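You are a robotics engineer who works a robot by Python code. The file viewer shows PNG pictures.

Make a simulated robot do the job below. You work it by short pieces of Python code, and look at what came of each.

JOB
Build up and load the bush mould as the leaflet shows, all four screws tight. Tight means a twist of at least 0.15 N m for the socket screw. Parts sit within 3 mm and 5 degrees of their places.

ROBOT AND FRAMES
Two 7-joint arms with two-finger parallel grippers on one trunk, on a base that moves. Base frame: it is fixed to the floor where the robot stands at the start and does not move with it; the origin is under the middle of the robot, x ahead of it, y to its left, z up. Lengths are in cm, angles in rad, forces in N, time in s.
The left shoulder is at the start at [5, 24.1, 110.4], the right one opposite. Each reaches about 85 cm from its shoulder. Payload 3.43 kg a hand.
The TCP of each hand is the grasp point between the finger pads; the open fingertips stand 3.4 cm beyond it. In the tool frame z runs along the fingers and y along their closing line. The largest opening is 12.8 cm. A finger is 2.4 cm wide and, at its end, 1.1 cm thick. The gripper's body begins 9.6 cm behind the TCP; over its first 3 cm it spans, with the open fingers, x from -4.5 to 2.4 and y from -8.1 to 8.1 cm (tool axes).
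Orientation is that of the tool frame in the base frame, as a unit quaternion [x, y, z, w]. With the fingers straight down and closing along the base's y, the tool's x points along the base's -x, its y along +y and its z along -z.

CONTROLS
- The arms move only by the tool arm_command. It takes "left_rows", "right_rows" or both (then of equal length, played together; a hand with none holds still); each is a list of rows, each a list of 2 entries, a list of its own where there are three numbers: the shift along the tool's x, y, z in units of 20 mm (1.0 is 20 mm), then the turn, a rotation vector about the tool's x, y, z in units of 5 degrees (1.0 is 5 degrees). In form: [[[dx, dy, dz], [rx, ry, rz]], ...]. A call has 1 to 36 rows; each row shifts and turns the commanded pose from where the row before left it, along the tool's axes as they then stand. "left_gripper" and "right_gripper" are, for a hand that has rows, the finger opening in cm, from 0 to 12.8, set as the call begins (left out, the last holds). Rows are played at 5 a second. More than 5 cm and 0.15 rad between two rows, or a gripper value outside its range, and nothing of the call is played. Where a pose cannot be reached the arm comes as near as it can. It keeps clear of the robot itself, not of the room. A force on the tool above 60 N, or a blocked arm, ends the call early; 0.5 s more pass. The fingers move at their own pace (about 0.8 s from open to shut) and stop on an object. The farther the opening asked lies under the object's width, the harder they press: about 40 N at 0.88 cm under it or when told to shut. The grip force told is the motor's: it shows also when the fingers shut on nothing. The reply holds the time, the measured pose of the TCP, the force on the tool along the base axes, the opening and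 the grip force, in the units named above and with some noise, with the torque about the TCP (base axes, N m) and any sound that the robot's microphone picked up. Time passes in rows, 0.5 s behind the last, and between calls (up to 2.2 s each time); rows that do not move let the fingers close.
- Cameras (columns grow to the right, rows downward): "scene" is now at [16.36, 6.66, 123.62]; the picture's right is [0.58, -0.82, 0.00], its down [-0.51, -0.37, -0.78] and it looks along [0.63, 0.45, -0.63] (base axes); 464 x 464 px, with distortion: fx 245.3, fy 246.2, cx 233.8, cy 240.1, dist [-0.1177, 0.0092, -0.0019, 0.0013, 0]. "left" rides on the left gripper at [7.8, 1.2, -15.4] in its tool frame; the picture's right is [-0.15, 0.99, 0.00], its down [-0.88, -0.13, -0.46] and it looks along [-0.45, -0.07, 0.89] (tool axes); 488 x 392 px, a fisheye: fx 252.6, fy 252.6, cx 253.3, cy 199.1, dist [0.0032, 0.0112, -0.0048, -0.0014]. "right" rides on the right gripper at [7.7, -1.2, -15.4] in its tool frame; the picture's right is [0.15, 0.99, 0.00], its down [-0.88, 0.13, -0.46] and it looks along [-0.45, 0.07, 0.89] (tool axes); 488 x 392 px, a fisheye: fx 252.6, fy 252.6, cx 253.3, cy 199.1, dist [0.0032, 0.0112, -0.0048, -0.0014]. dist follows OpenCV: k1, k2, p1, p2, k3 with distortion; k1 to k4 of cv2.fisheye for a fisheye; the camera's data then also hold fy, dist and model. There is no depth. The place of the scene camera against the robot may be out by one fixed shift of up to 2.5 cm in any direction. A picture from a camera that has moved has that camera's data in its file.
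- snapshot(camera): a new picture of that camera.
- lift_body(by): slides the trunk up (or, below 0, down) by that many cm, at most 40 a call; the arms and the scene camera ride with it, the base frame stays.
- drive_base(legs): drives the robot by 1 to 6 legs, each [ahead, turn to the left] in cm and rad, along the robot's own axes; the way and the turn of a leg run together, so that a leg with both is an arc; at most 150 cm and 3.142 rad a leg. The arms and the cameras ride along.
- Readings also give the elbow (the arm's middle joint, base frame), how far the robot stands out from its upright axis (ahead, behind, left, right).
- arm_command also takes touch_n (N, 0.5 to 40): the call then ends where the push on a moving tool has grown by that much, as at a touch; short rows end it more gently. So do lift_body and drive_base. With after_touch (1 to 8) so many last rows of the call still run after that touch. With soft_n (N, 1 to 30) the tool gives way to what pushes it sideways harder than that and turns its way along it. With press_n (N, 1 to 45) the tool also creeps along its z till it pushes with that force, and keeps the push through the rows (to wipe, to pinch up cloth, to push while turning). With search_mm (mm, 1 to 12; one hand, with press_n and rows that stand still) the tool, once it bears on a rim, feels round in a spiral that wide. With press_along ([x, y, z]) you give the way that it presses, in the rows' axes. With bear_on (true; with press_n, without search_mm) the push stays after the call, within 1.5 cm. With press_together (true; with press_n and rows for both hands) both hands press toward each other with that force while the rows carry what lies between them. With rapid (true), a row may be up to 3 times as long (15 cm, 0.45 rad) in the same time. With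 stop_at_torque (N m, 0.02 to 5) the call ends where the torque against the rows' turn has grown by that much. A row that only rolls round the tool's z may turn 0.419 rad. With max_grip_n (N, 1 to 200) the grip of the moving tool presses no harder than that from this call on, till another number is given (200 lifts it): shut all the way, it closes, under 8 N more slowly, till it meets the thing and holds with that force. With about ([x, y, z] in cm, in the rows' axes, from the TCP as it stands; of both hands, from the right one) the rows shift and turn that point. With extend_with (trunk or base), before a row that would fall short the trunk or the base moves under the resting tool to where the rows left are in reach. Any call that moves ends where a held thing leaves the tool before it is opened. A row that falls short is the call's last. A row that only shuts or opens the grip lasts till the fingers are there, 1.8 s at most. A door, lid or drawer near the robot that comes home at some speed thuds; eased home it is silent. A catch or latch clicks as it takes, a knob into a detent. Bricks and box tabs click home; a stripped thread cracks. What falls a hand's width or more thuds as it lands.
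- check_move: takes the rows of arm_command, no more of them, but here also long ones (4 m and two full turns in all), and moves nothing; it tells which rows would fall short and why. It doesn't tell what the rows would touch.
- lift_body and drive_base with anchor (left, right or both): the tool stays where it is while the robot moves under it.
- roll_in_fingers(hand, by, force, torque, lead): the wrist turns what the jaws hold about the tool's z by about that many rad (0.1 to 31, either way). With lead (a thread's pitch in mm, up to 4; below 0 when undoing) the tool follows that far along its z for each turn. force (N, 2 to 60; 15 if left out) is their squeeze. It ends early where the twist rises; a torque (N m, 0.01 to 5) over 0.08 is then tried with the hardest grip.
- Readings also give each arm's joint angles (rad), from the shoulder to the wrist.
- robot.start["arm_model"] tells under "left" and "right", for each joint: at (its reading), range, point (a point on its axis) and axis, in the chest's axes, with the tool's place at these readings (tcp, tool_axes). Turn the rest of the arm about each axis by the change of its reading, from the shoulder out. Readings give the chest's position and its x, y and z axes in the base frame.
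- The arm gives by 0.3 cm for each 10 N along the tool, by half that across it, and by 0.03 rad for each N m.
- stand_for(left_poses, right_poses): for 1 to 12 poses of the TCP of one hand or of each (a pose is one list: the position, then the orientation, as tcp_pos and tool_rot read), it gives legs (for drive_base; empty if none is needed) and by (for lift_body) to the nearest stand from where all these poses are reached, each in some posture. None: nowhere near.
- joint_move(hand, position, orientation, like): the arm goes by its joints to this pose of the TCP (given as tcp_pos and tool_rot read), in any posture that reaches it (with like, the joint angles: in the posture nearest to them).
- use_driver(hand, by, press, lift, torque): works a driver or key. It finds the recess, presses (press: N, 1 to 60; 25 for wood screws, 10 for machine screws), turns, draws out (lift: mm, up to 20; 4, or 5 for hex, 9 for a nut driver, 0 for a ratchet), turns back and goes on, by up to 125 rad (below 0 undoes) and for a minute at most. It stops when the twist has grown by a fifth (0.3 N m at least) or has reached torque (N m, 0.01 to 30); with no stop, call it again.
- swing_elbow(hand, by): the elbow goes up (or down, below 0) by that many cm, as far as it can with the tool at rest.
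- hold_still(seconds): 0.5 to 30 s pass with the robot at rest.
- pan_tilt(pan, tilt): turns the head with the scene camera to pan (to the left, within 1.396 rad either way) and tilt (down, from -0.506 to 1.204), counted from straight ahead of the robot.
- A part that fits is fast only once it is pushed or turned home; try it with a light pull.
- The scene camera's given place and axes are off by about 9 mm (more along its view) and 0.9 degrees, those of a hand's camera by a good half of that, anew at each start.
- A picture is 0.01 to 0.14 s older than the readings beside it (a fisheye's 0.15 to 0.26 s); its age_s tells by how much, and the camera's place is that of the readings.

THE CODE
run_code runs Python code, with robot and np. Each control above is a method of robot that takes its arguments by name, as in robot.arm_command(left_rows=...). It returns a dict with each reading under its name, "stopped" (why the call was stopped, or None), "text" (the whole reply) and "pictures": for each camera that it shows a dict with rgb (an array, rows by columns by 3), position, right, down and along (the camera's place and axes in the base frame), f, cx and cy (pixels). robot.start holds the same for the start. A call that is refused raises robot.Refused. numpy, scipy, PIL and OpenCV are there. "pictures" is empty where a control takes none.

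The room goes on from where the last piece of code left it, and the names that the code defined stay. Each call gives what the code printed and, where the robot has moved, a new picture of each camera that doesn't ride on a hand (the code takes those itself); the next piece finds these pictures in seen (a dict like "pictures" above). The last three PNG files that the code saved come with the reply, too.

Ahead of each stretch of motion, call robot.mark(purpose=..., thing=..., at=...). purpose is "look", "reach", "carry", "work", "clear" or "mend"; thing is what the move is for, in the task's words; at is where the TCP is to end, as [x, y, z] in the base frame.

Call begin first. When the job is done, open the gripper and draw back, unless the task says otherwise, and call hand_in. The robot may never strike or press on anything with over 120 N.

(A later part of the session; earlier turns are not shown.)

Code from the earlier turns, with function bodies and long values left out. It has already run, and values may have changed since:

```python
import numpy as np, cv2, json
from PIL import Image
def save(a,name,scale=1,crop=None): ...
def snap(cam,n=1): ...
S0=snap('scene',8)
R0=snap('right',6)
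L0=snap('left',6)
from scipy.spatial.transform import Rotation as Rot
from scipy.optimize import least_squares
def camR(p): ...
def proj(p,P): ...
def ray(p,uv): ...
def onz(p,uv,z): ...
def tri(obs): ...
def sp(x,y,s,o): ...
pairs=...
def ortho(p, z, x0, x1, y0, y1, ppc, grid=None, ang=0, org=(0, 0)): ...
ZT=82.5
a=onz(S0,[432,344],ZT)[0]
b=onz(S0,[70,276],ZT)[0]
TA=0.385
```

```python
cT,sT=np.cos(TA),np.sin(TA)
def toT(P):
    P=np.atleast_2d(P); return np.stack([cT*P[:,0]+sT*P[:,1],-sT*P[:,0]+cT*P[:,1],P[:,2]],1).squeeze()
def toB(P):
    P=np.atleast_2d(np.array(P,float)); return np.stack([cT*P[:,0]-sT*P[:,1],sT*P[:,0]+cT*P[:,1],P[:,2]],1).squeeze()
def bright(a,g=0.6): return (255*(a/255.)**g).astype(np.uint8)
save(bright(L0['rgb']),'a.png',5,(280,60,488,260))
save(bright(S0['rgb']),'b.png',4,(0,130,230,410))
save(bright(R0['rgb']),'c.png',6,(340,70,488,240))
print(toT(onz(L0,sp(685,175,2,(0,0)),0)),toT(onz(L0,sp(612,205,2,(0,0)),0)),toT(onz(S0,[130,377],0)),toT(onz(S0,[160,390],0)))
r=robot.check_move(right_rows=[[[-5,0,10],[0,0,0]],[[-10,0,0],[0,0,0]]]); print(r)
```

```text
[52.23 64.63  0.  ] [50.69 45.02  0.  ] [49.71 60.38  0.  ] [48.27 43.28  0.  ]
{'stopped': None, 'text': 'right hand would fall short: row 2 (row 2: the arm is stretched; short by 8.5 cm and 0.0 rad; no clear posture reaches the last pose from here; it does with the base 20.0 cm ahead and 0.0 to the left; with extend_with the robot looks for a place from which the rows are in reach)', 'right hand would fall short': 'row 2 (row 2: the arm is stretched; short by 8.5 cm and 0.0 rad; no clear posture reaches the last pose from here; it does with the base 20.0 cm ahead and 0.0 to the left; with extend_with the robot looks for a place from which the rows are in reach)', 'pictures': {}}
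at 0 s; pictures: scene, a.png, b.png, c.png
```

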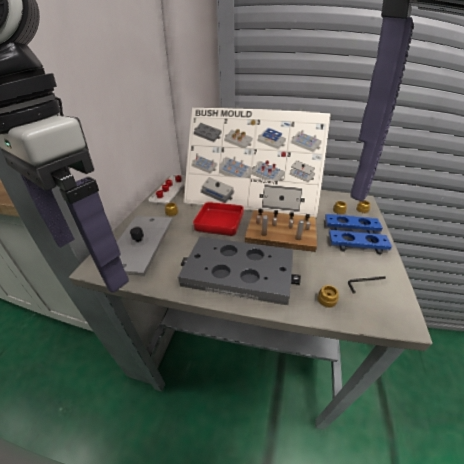

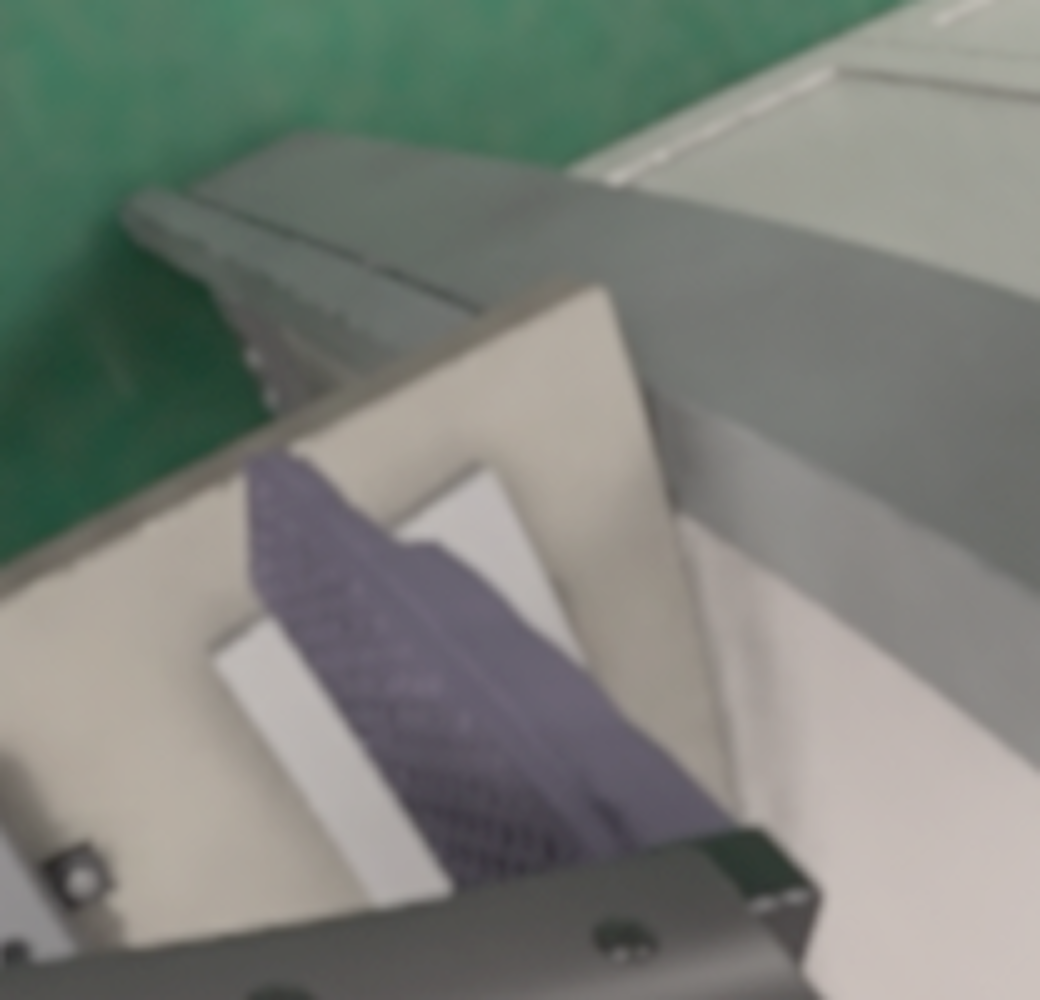

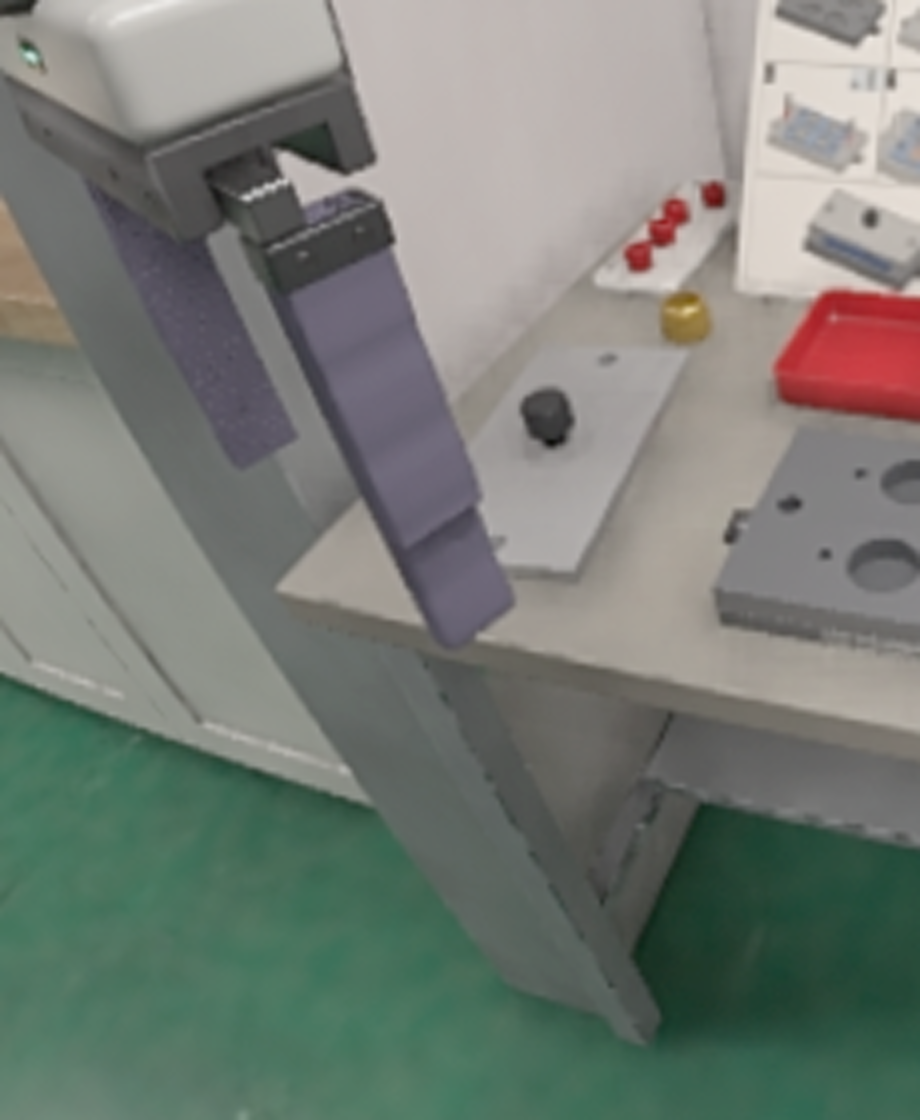

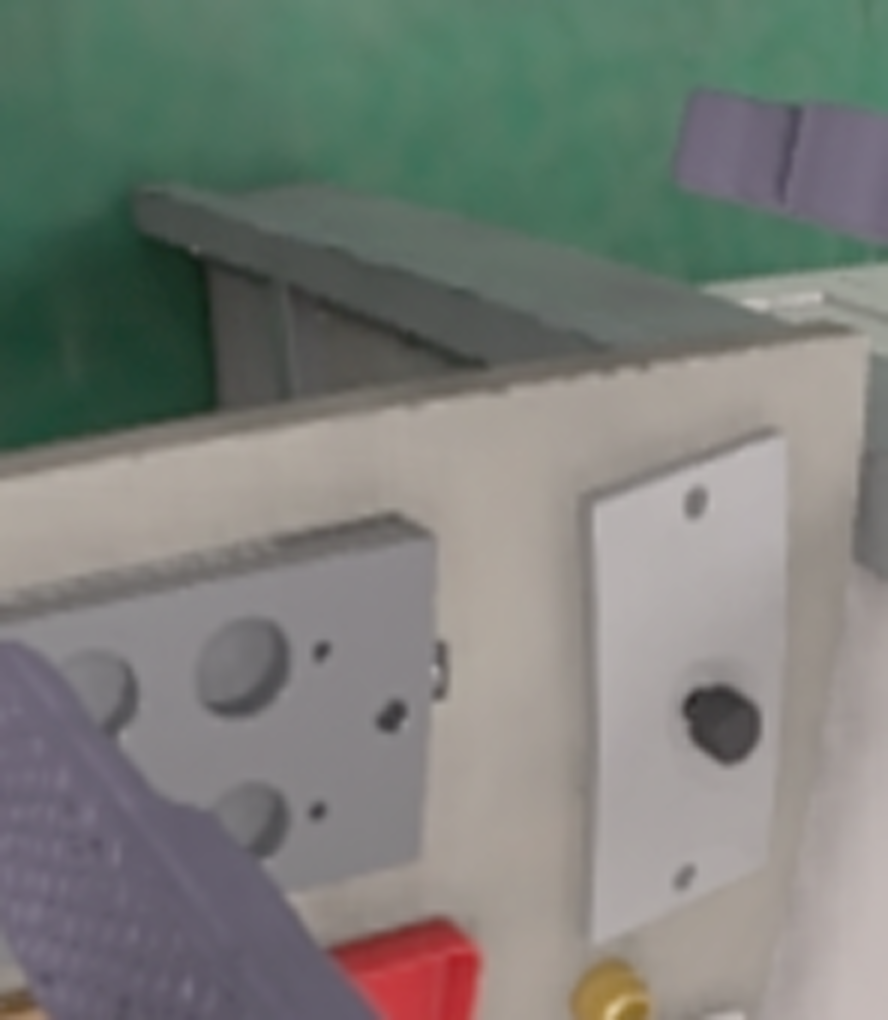

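```python
for z in (8,10,12): print(onz(L0,sp(403,80,2,(0,0)),z),onz(L0,sp(225,120,2,(0,0)),z))
save(bright(L0['rgb']),'a.png',5,(0,0,240,170))
AM=robot.start['arm_model']
def fk(hand,q,full=False):
    m=AM[hand]; R=np.eye(3); t=np.zeros(3); pts=[];axs=[]
    for i in range(7):
        p=np.array(m['point'][i]);a=np.array(m['axis'][i]);a=a/np.linalg.norm(a)
        pts.append(R@p+t);axs.append(R@a)
        Ri=Rot.from_rotvec(a*(q[i]-m['at'][i])).as_matrix()
        t=t+R@(p-Ri@p); R=R@Ri
    P=R@np.array(m['tcp'])+t; Rt=R@np.array(m['tool_axes']).T
    return (P,Rt,np.array(pts),np.array(axs)) if full else (P,Rt)
for h in ('left','right'):
    P,Rt,pts,axs=fk(h,np.zeros(7),True); print(h,P,'\n',Rt,'\n',pts,'\n',axs)
def Rtool(yaw=0,tilt=0,roll=0):
    # table frame; yaw about vertical, tilt: fingers lean forward, roll about own z
    R0=np.array([[-1,0,0],[0,1,0],[0,0,-1.]])
    return Rot.from_euler('z',yaw).as_matrix()@Rot.from_euler('y',-tilt).as_matrix()@R0@Rot.from_euler('z',roll).as_matrix()
RTB=Rot.from_euler('z',TA).as_matrix()
def pose7(P,R): return list(np.round(toB(P),2))+list(np.round(Rot.from_matrix(RTB@R).as_quat(),4))
d=np.radians
rp=[pose7([92,-24,87],Rtool(0,d(20))),pose7([79,8,89],Rtool(0)),pose7([53,17,90],Rtool(0)),pose7([52,-10,87],Rtool(0))]
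lp=[pose7([95,41,86],Rtool(d(10),d(45))),pose7([60,38,88],Rtool(0)),pose7([57,10,93],Rtool(d(-90)))]
print(robot.stand_for(left_poses=[[float(x) for x in p] for p in lp],right_poses=[[float(x) for x in p] for p in rp])['text'])
```

```text
[[-5.22 18.76  8.  ]] [[ -8.38 -24.63   8.  ]]
[[-4.84 19.1  10.  ]] [[ -7.94 -23.51  10.  ]]
[[-4.45 19.45 12.  ]] [[ -7.5  -22.39  12.  ]]
left [  5.01  24.11 -84.61] 
 [[-1.  0.  0.]
 [ 0.  1. -0.]
 [-0. -0. -1.]] 
 [[  5.    17.67   0.  ]
 [  5.    24.11   0.  ]
 [  5.    24.11  -9.31]
 [  7.    24.11 -31.  ]
 [  5.    24.11 -40.6 ]
 [  5.    24.11 -61.01]
 [  5.    24.11 -66.51]] 
 [[ 0. -1.  0.]
 [ 1.  0. -0.]
 [-0. -0.  1.]
 [-0. -1. -0.]
 [-0. -0.  1.]
 [-0. -1.  0.]
 [-0.  0.  1.]]
right [  5.   -24.12 -84.61] 
 [[-1.  0. -0.]
 [ 0.  1.  0.]
 [ 0.  0. -1.]] 
 [[  5.   -17.68   0.  ]
 [  5.   -24.12   0.  ]
 [  5.   -24.12  -9.3 ]
 [  7.   -24.12 -31.  ]
 [  5.   -24.12 -40.61]
 [  5.   -24.11 -61.01]
 [  5.   -24.12 -66.51]] 
 [[ 0. -1.  0.]
 [-1.  0.  0.]
 [-0.  0. -1.]
 [-0. -1.  0.]
 [-0.  0. -1.]
 [-0. -1. -0.]
 [-0.  0. -1.]]
legs: [[0.0, 0.588], [27.04, 0.0], [0.0, -0.326]]
by: 0.0
at 0 s; pictures: scene, a.png
```

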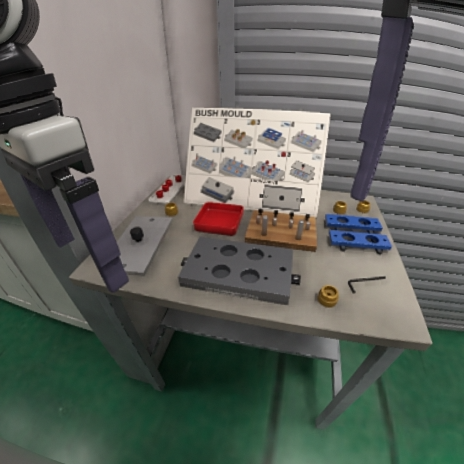

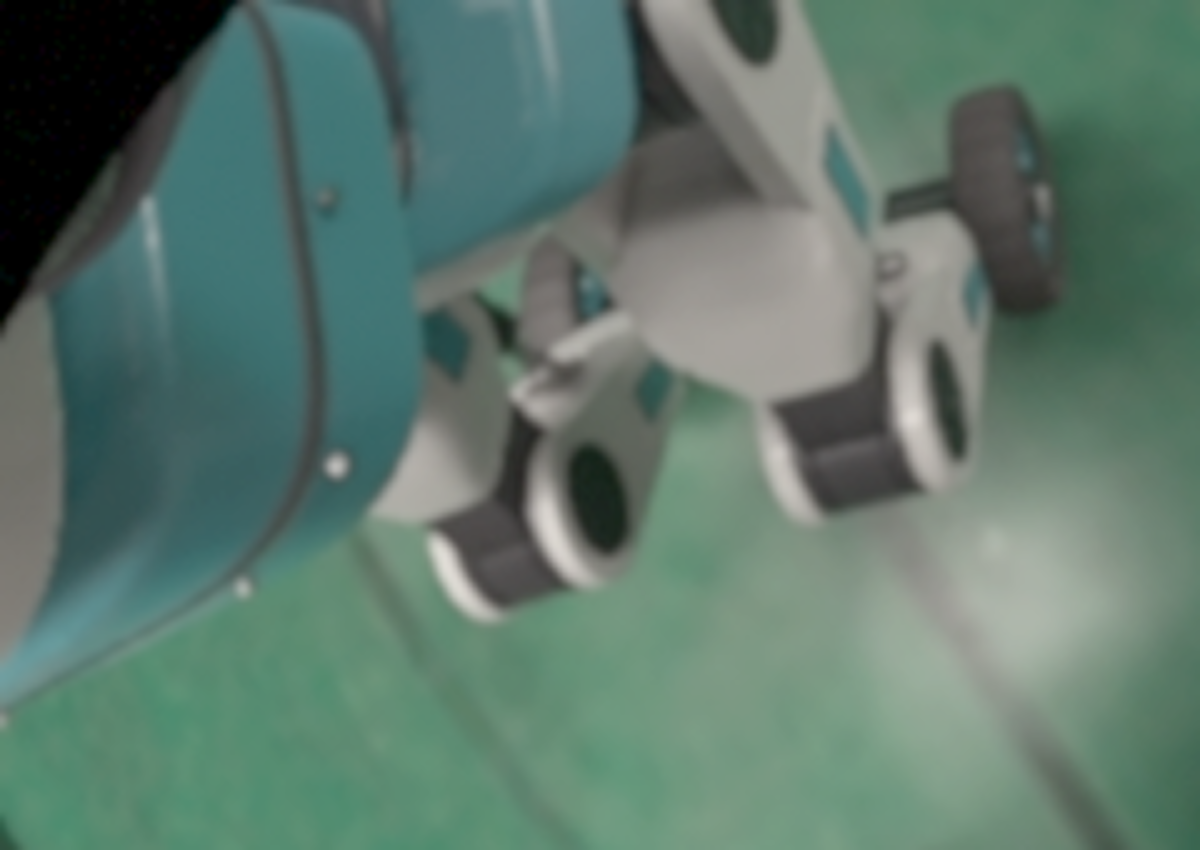

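```python
LO={h:np.array(AM[h]['range'])[:,0] for h in AM}; HI={h:np.array(AM[h]['range'])[:,1] for h in AM}
def chestT(u0,v0,hd,z): return np.array([u0,v0,z]),Rot.from_euler('z',hd).as_matrix()
def swivel(hand,pts):
    S=pts[1];E=pts[3];W=pts[5]; n=(W-S)/np.linalg.norm(W-S)
    dn=np.array([0,0,-1.]);dn=dn-n*(dn@n);dn/=np.linalg.norm(dn)
    out=np.cross(n,dn)*(1 if hand=='left' else -1)
    e=E-S; return np.arctan2(e@out,e@dn)
def ik(hand,P,R,ch,q0,sw=None):
    c,Rc=ch; Pc=Rc.T@(np.array(P,float)-c); Rr=Rc.T@R
    def f(q):
        p,r,pts,_=fk(hand,q,True)
        e=[p-Pc,20*Rot.from_matrix(r@Rr.T).as_rotvec(),0.01*(q-q0)]
        if sw is not None: e.append([2*(swivel(hand,pts)-sw)])
        return np.concatenate(e)
    s=least_squares(f,np.clip(q0,LO[hand]+.03,HI[hand]-.03),bounds=(LO[hand]+.02,HI[hand]-.02))
    p,r,pts,_=fk(hand,s.x,True)
    return s.x,np.linalg.norm(s.fun[:6]),pts@Rc.T+c,swivel(hand,pts)
def tipPose(tip,R,back=2.6): return np.array(tip,float)-R[:,2]*back
def wallclear(pts):
    m=99
    for a,b in ((pts[1],pts[3]),(pts[3],pts[5])):
        for t in np.linspace(0,1,15):
            p=a+(b-a)*t; m=min(m,np.hypot(max(50.5-p[0],0),max(49.5-p[1],0)))
    return m
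print(swivel('left',fk('left',AM['left']['at'],True)[2]),swivel('right',fk('right',AM['right']['at'],True)[2]))
tasks={'insert':([76,35.5,84.5],10,25),'insert_pl':([61,13,86],-20,25),'blank far':([95,42,85],18,38),'blank near':([83,42,85],18,38),
'blank_pl':([53.5,7,87.5],-45,38),'blank_pl2':([53.5,13,87.5],-45,38),'lid':([60,38,86],20,10),'lid_pl':([57,10,92],-70,10)}
for zc in (110.5,117,122):
  ch=chestT(23,1,d(10),zc); print('chest',zc)
  for k,(p,yw,tl) in tasks.items():
    R=Rtool(d(yw),d(tl)); P=tipPose(p,R); s=''
    for sw in (20,45,70,100,130,160):
        q,e,pts,w=ik('left',P,R,ch,np.array([0.3,0.3+d(sw)*.6,0,1.5,1.0,-1.,0]),d(sw))
        s+=' | %4.0f e%.1f c%.0f'%(np.degrees(w),e,wallclear(pts))
    print('%10s'%k,s)
```

```text
1.8321591176868937 1.6366949281368268
chest 110.5
    insert  |   20 e0.0 c14 |   45 e0.0 c8 |   70 e0.0 c5 |  100 e0.0 c4 |  130 e0.0 c7 |  134 e0.1 c7
 insert_pl  |   45 e0.2 c12 |   46 e0.0 c12 |   70 e0.0 c6 |  100 e0.0 c5 |  130 e0.0 c11 |  114 e0.9 c7
 blank far  |   20 e0.0 c12 |   45 e0.0 c11 |   70 e0.0 c8 |  100 e0.0 c8 |  130 e0.0 c10 |  132 e7.3 c5
blank near  |   20 e0.0 c12 |   45 e0.0 c7 |   70 e0.0 c4 |  100 e0.0 c3 |  130 e0.0 c5 |  135 e0.1 c6
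  blank_pl  |   27 e2.5 c19 |   45 e2.5 c13 |   70 e2.5 c7 |  100 e2.5 c5 |  130 e2.5 c10 |  160 e2.5 c22
 blank_pl2  |   25 e3.3 c20 |   45 e3.3 c15 |   70 e3.3 c12 |  100 e3.3 c11 |  130 e3.3 c12 |  133 e3.3 c12
       lid  |   57 e0.2 c8 |   58 e0.1 c8 |   70 e0.0 c7 |  100 e0.0 c7 |  118 e0.0 c8 |  145 e0.0 c10
    lid_pl  |   58 e0.2 c11 |   58 e0.1 c11 |   70 e0.0 c8 |  100 e0.0 c7 |  130 e0.0 c13 |  107 e2.0 c7
chest 117
    insert  |   20 e0.0 c14 |   45 e0.0 c9 |   70 e0.0 c6 |  100 e0.0 c4 |  130 e0.0 c6 |  134 e0.0 c6
 insert_pl  |   22 e0.0 c23 |   45 e0.0 c14 |   70 e0.0 c8 |  100 e0.0 c5 |  130 e0.0 c11 |  151 e0.1 c18
 blank far  |   20 e0.0 c12 |   45 e0.0 c12 |   70 e0.0 c10 |  100 e0.0 c9 |  130 e0.0 c11 |  144 e0.0 c12
blank near  |   20 e0.0 c12 |   45 e0.0 c8 |   70 e0.0 c5 |  100 e0.0 c3 |  130 e0.0 c4 |  135 e0.0 c5
  blank_pl  |   20 e1.3 c26 |   45 e1.3 c17 |   70 e1.3 c10 |  100 e1.3 c5 |  130 e1.4 c10 |  146 e1.4 c17
 blank_pl2  |   20 e2.2 c24 |   45 e2.2 c20 |   70 e2.2 c15 |  100 e2.2 c11 |  126 e2.2 c8 |  127 e2.2 c8
       lid  |   47 e0.2 c9 |   48 e0.0 c9 |   70 e0.0 c8 |  100 e0.0 c7 |  121 e0.0 c7 |  121 e0.1 c7
    lid_pl  |   51 e0.1 c12 |   52 e0.0 c12 |   70 e0.0 c8 |  100 e0.0 c6 |  130 e0.0 c12 |  113 e3.0 c7
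chest 122
    insert  |   20 e0.0 c15 |   45 e0.0 c10 |   70 e0.0 c6 |  100 e0.0 c4 |  130 e0.0 c5 |  135 e0.0 c6
 insert_pl  |   20 e0.0 c25 |   45 e0.0 c16 |   70 e0.0 c9 |  100 e0.0 c5 |  130 e0.0 c11 |  144 e0.1 c17
 blank far  |   20 e0.0 c12 |   45 e0.0 c12 |   70 e0.0 c12 |  100 e0.0 c11 |  130 e0.0 c12 |  145 e0.0 c12
blank near  |   20 e0.0 c12 |   45 e0.0 c9 |   70 e0.0 c5 |  100 e0.0 c4 |  130 e0.0 c4 |  137 e0.0 c5
  blank_pl  |   20 e0.0 c28 |   45 e0.0 c20 |   70 e0.0 c12 |  100 e0.0 c5 |  130 e0.0 c12 |  135 e0.2 c14
 blank_pl2  |   20 e0.2 c26 |   45 e0.2 c23 |   70 e0.2 c18 |  100 e0.2 c11 |  123 e0.2 c6 |  123 e0.2 c6
       lid  |   35 e0.1 c11 |   45 e0.0 c10 |   70 e0.0 c8 |  100 e0.0 c7 |  123 e0.0 c6 |  123 e0.1 c6
    lid_pl  |   45 e0.1 c14 |   45 e0.0 c14 |   70 e0.0 c8 |  100 e0.0 c7 |  130 e0.0 c12 |  158 e0.0 c22
at 0 s; pictures: none, as the robot has not moved
```

```python
ST=dict(robot.start)
LOG=[]
def upd(r):
    for k,v in r.items():
        if k not in('pictures',): ST[k]=v
    LOG.append({k:v for k,v in r.items() if k!='pictures'})
    return r
robot.mark(purpose='reach',thing='the bench with the bush mould',at=[51.0,31.0,116.0])
r=upd(robot.drive_base(legs=[[0,0.30],[23.1,0.26]])); print(r['text'])
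robot.mark(purpose='look',thing='the mould and the leaflet',at=[float(x) for x in ST['right_tcp_pos']])
r=upd(robot.pan_tilt(pan=0.0,tilt=0.9)); print(r['text'])
S1=snap('scene',6); R1=snap('right',4); L1=snap('left',4)
save(S1['rgb'],'s0.png',2.4); save(R1['rgb'],'r0.png',2.4); save(L1['rgb'],'l0.png',2.4)
```

```text
clock: 3.0
left_tcp_pos: [21.89, 53.57, 104.5]
left_tool_rot: [-0.277, 0.961, 0.0, 0.0]
left_force: [0.3, 0.6, 0.4]
left_ft_torque: [0.0, 0.02, 0.01]
left_finger_gap: 12.8
left_finger_force: 0.0
left_joint angles: [0.581, 2.145, -0.129, 2.283, 2.267, -1.618, 0.518]
left_elbow: [-7.97, 50.7, 125.41]
right_tcp_pos: [50.68, 31.77, 116.3]
right_tool_rot: [-0.276, 0.961, 0.0, 0.001]
right_force: [0.4, -0.2, -0.4]
right_ft_torque: [0.0, 0.05, -0.01]
right_finger_gap: 12.79
right_finger_force: 0.1
right_joint angles: [2.093, 0.037, -1.244, 1.279, 2.018, -2.011, 1.431]
right_elbow: [60.0, 6.82, 126.62]
trunk travel left (down, up): [-27.5, 12.6]
robot x, y, heading: [21.06, 9.99, 0.556]
stands out: [41.7, 28.0, 57.7, 30.0]
chest position: [20.8, 9.51, 110.42]
chest axes: [[0.8468, 0.5319, -0.0002], [-0.5319, 0.8468, 0.0], [0.0002, 0.0001, 1.0]]
head pan, tilt: [0.618, 0.682]
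clock: 4.4
left_tcp_pos: [21.92, 53.59, 104.5]
left_tool_rot: [-0.277, 0.961, 0.0, 0.0]
left_force: [0.1, -0.5, -1.1]
left_ft_torque: [0.0, 0.03, 0.02]
left_finger_gap: 12.8
left_finger_force: 0.1
left_joint angles: [0.581, 2.145, -0.129, 2.283, 2.267, -1.618, 0.518]
left_elbow: [-7.97, 50.7, 125.41]
right_tcp_pos: [50.72, 31.79, 116.31]
right_tool_rot: [-0.276, 0.961, 0.0, 0.001]
right_force: [0.3, 0.1, 1.2]
right_ft_torque: [-0.02, -0.04, -0.01]
right_finger_gap: 12.79
right_finger_force: 0.1
right_joint angles: [2.093, 0.037, -1.244, 1.279, 2.018, -2.011, 1.431]
right_elbow: [59.95, 6.57, 126.61]
trunk travel left (down, up): [-27.5, 12.6]
robot x, y, heading: [21.1, 10.02, 0.556]
stands out: [41.6, 28.0, 57.7, 30.0]
chest position: [20.83, 9.53, 110.43]
chest axes: [[0.8467, 0.5321, 0.0], [-0.5321, 0.8467, 0.0], [0.0, 0.0, 1.0]]
head pan, tilt: [0.0, 0.901]
at 4 s; pictures: scene, s0.png, r0.png, l0.png
```

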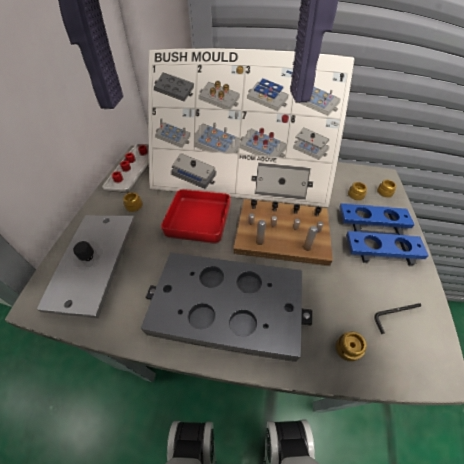

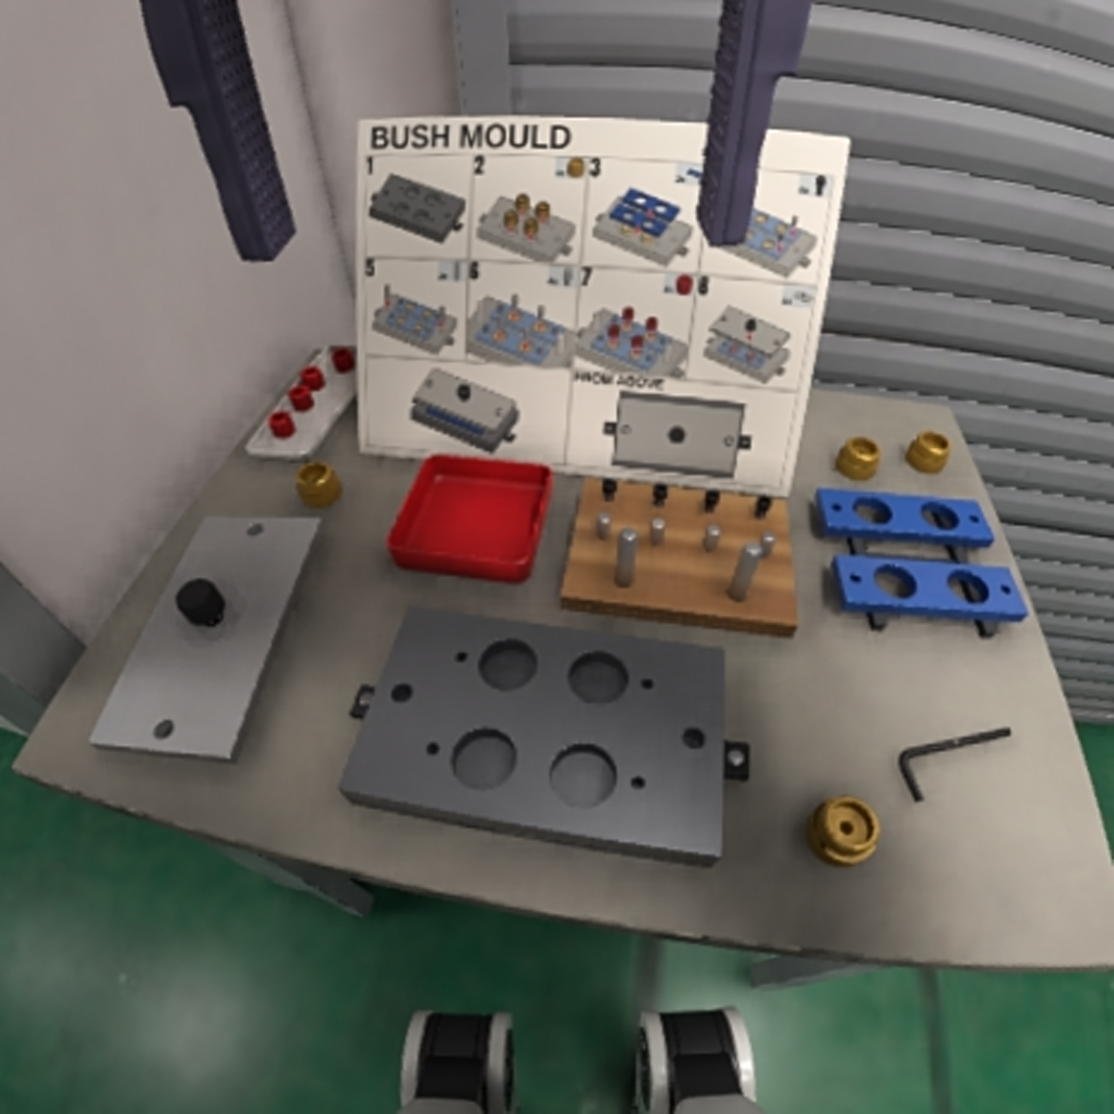

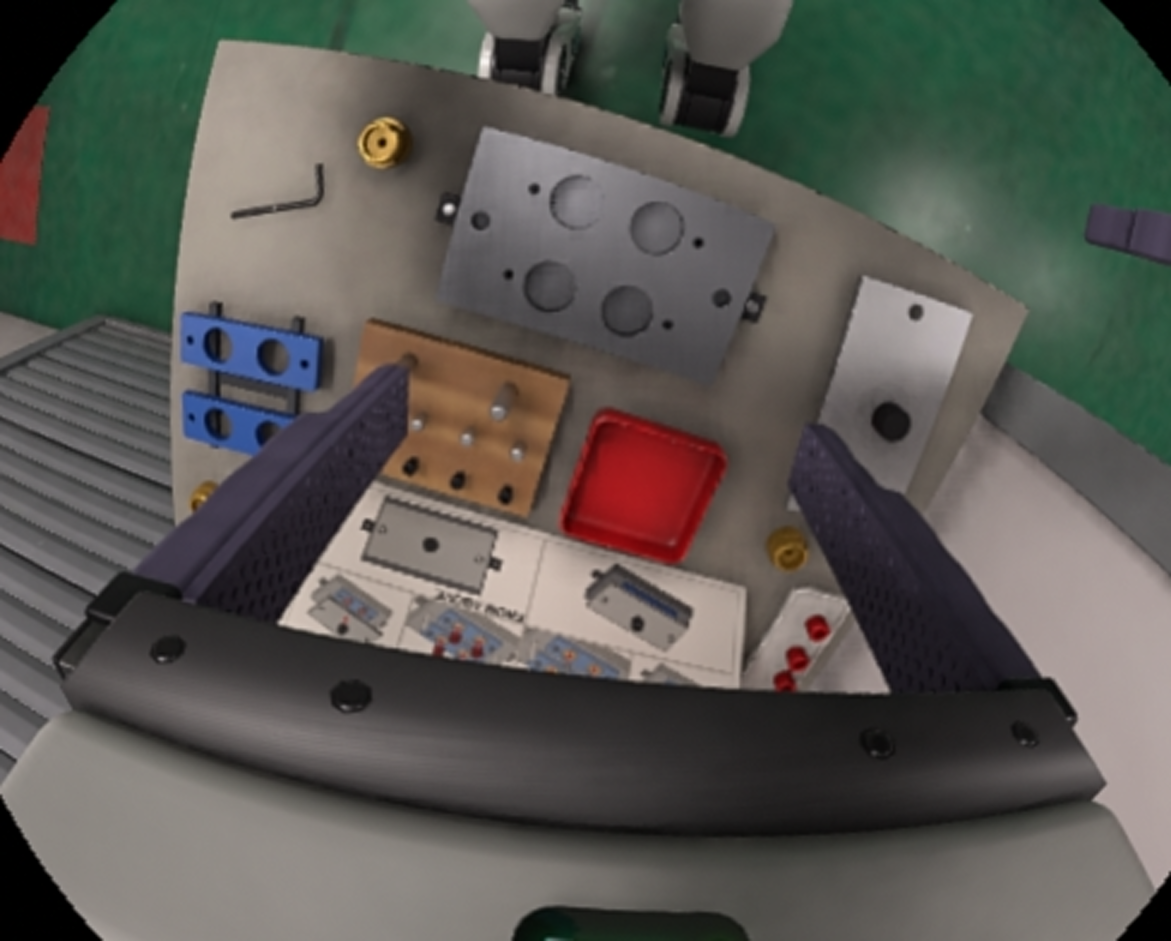

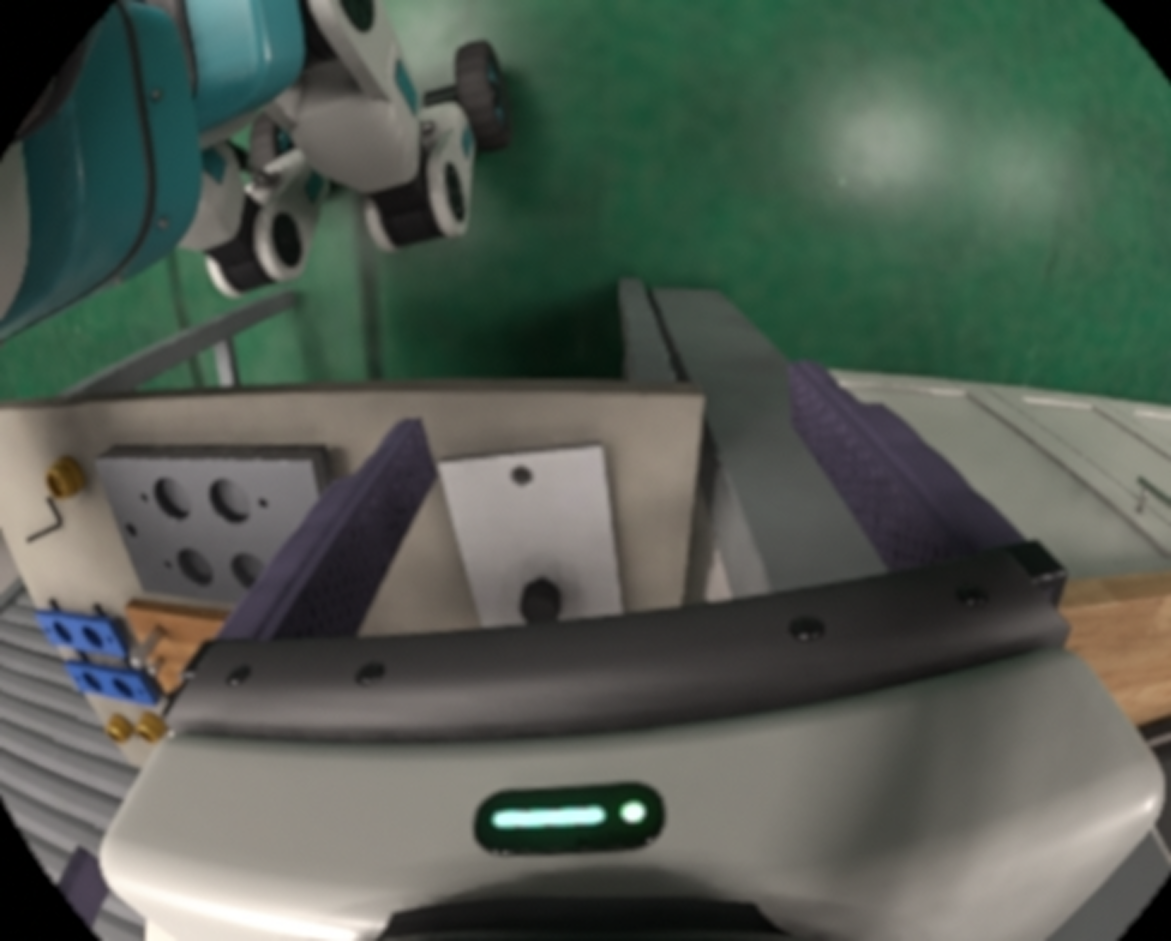

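```python
S1=snap('scene',12); R1=snap('right',10); L1=snap('left',8)
save(S1['rgb'],'a.png',7,(145,45,360,205))
save(S1['rgb'],'b.png',8,(228,170,400,275))
save(S1['rgb'],'c.png',9,(90,135,230,245))
```

```text
at 4 s; pictures: a.png, b.png, c.png
```

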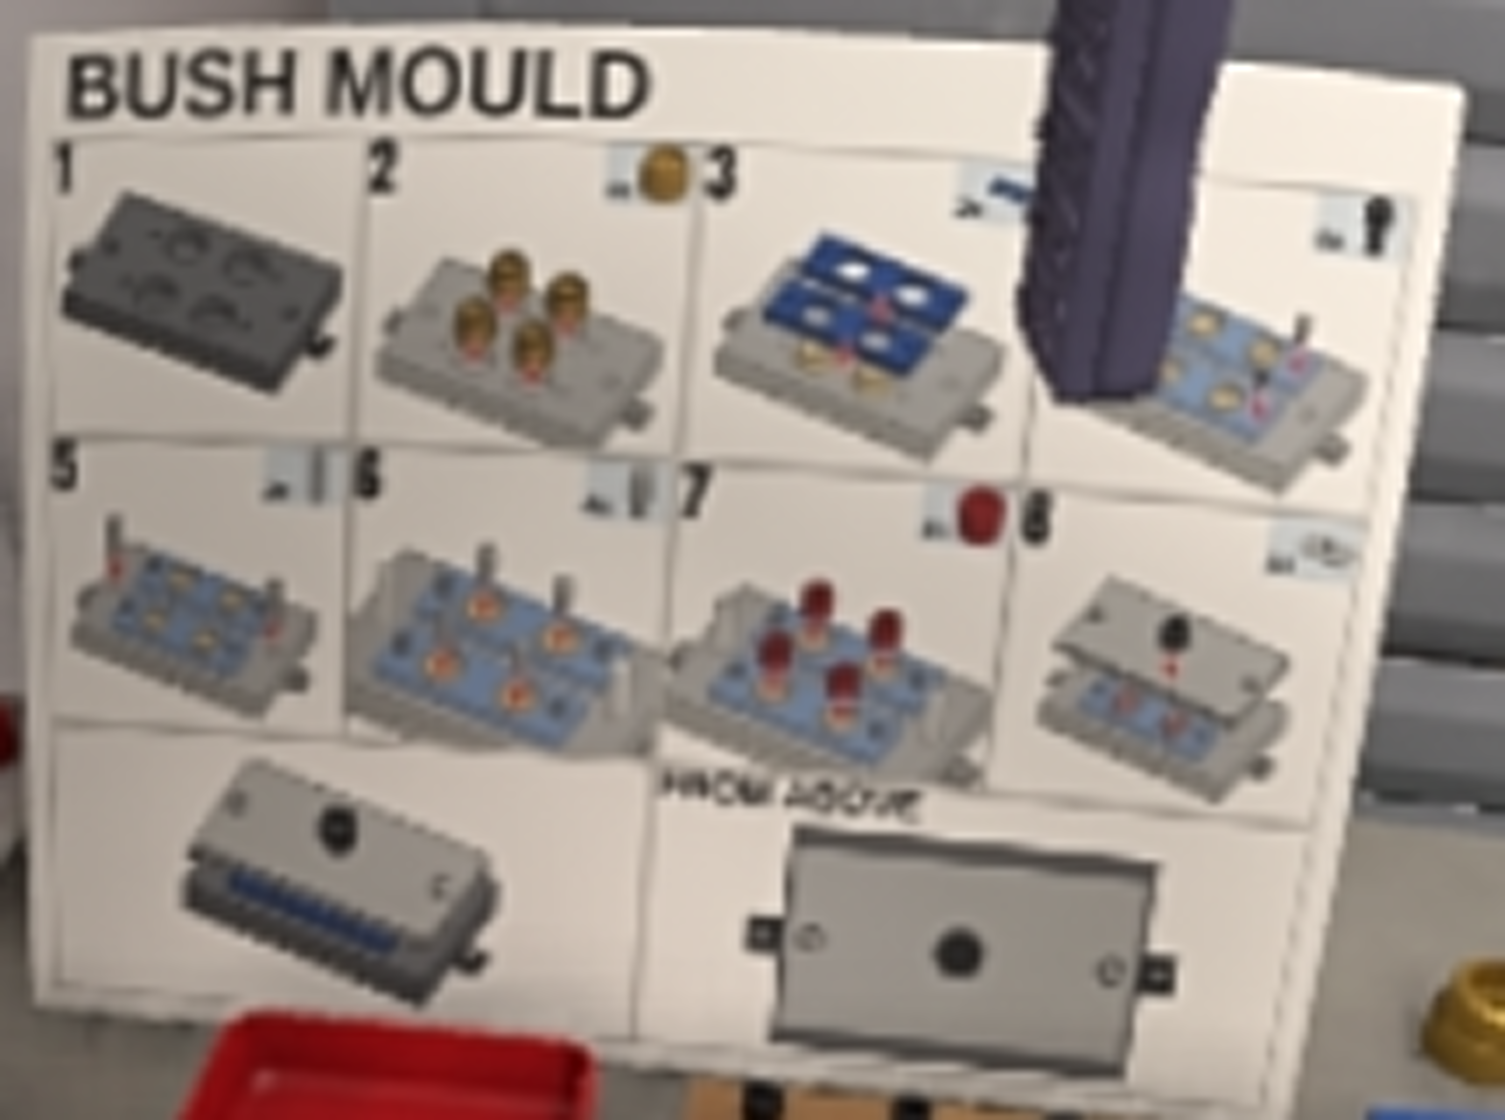

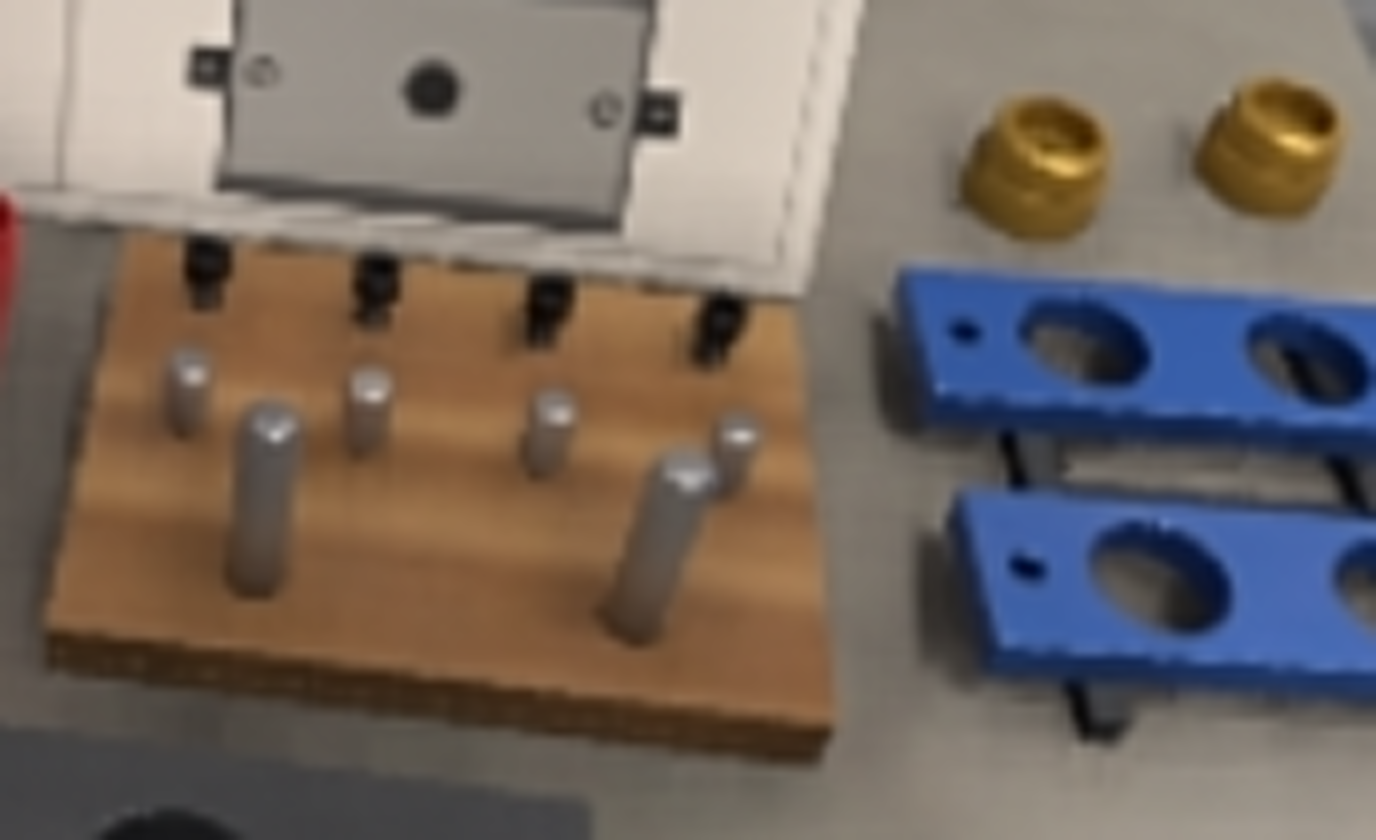

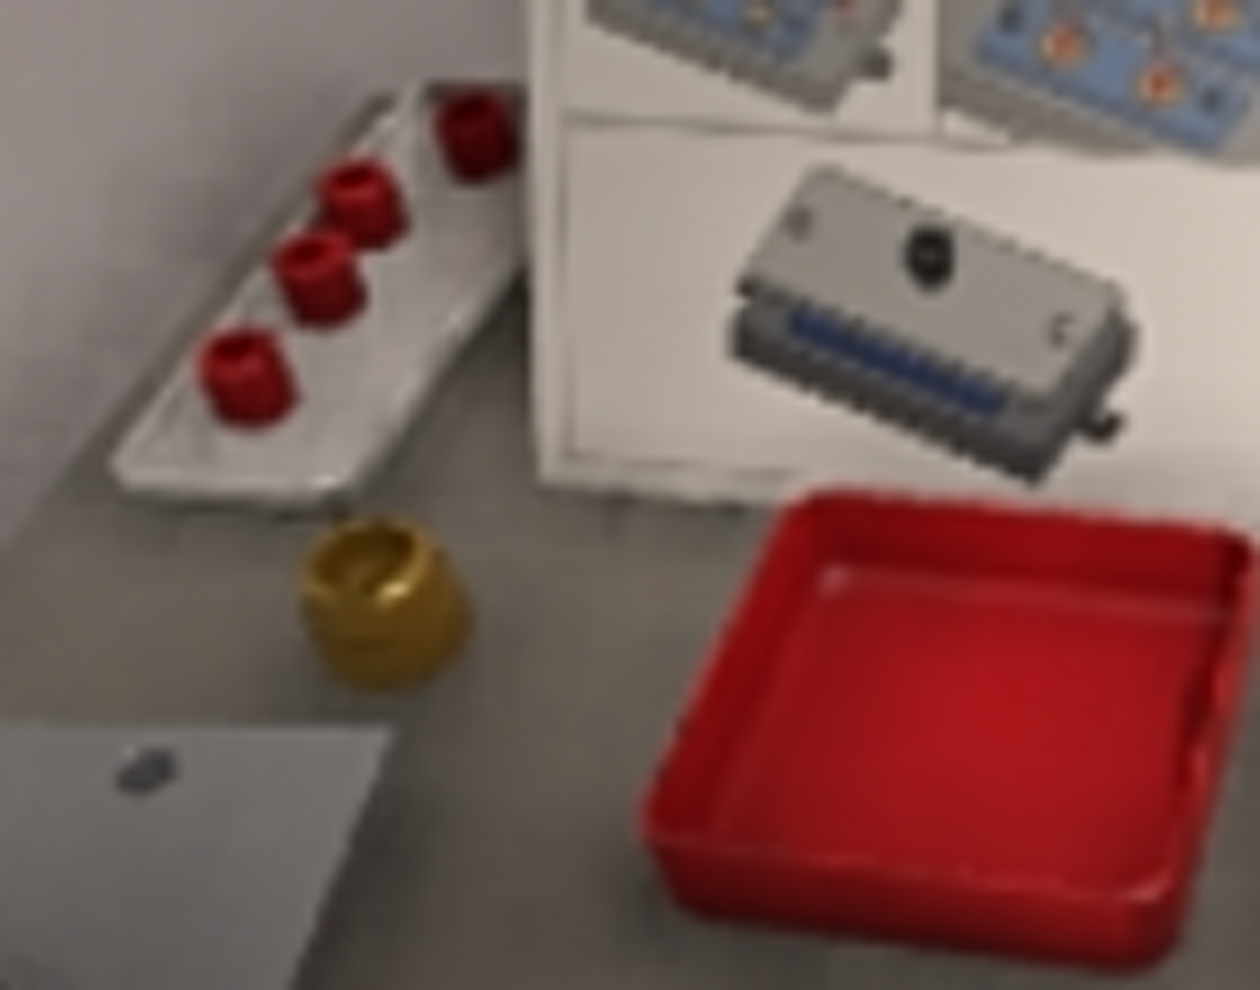

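```python
def viewT(p,cam):
    q=dict(p); q['cam']=cam
    q['P0']=RTB.T@np.array(p['position'],float); q['R0']=RTB.T@camR(p)
    return setcal(q)
CAL={'scene0':np.zeros(6),'scene':np.zeros(6),'left':np.zeros(6),'right':np.zeros(6)}
def setcal(q,c=None,extra=None):
    c=CAL[q['cam']] if c is None else c
    if extra is None: extra=q.get('extra',np.zeros(6))
    c=c+extra
    R=q['R0']@Rot.from_rotvec(c[3:]).as_matrix()
    q['position']=q['P0']+q['R0']@c[:3]; q['right'],q['down'],q['along']=R[:,0],R[:,1],R[:,2]
    return q
def camR(p):
    M=np.stack([p['right'],p['down'],p['along']],1).astype(float)
    if 'R0' in p: return M
    u,s,vt=np.linalg.svd(M); return u@vt
V={}
for n,p,c in (('S0',S0,'scene0'),('R0',R0,'right'),('L0',L0,'left'),('S1',S1,'scene'),('R1',R1,'right'),('L1',L1,'left')): V[n]=viewT(p,c)
for i in range(3):
    for c in ('right','scene'):
        p=robot.snapshot(camera=c)['pictures'][c]; print(c,p['position'].tolist(),p['along'].tolist())
def panel(ims,name,cols=2):
    h=max(i.shape[0] for i in ims);w=max(i.shape[1] for i in ims)
    rows=(len(ims)+cols-1)//cols
    o=np.zeros((rows*(h+4),cols*(w+4),3),np.uint8)
    for k,i in enumerate(ims): o[(k//cols)*(h+4):(k//cols)*(h+4)+i.shape[0],(k%cols)*(w+4):(k%cols)*(w+4)+i.shape[1]]=i
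    Image.fromarray(o).save(name)
panel([bright(ortho(V[n],85,46,68,-6,26,22,5)) for n in ('S0','R0','S1','R1','L0','L1')],'a.png')
```

```text
right [44.78, 26.75, 131.82] [0.3487, 0.2959, -0.8893]
scene [35.21, 18.54, 121.29] [0.5266, 0.3305, -0.7832]
right [44.78, 26.75, 131.82] [0.3487, 0.2959, -0.8893]
scene [35.21, 18.54, 121.29] [0.5266, 0.3305, -0.7832]
right [44.78, 26.75, 131.82] [0.3487, 0.2959, -0.8893]
scene [35.21, 18.54, 121.29] [0.5266, 0.3305, -0.7832]
at 4 s; pictures: a.png
```

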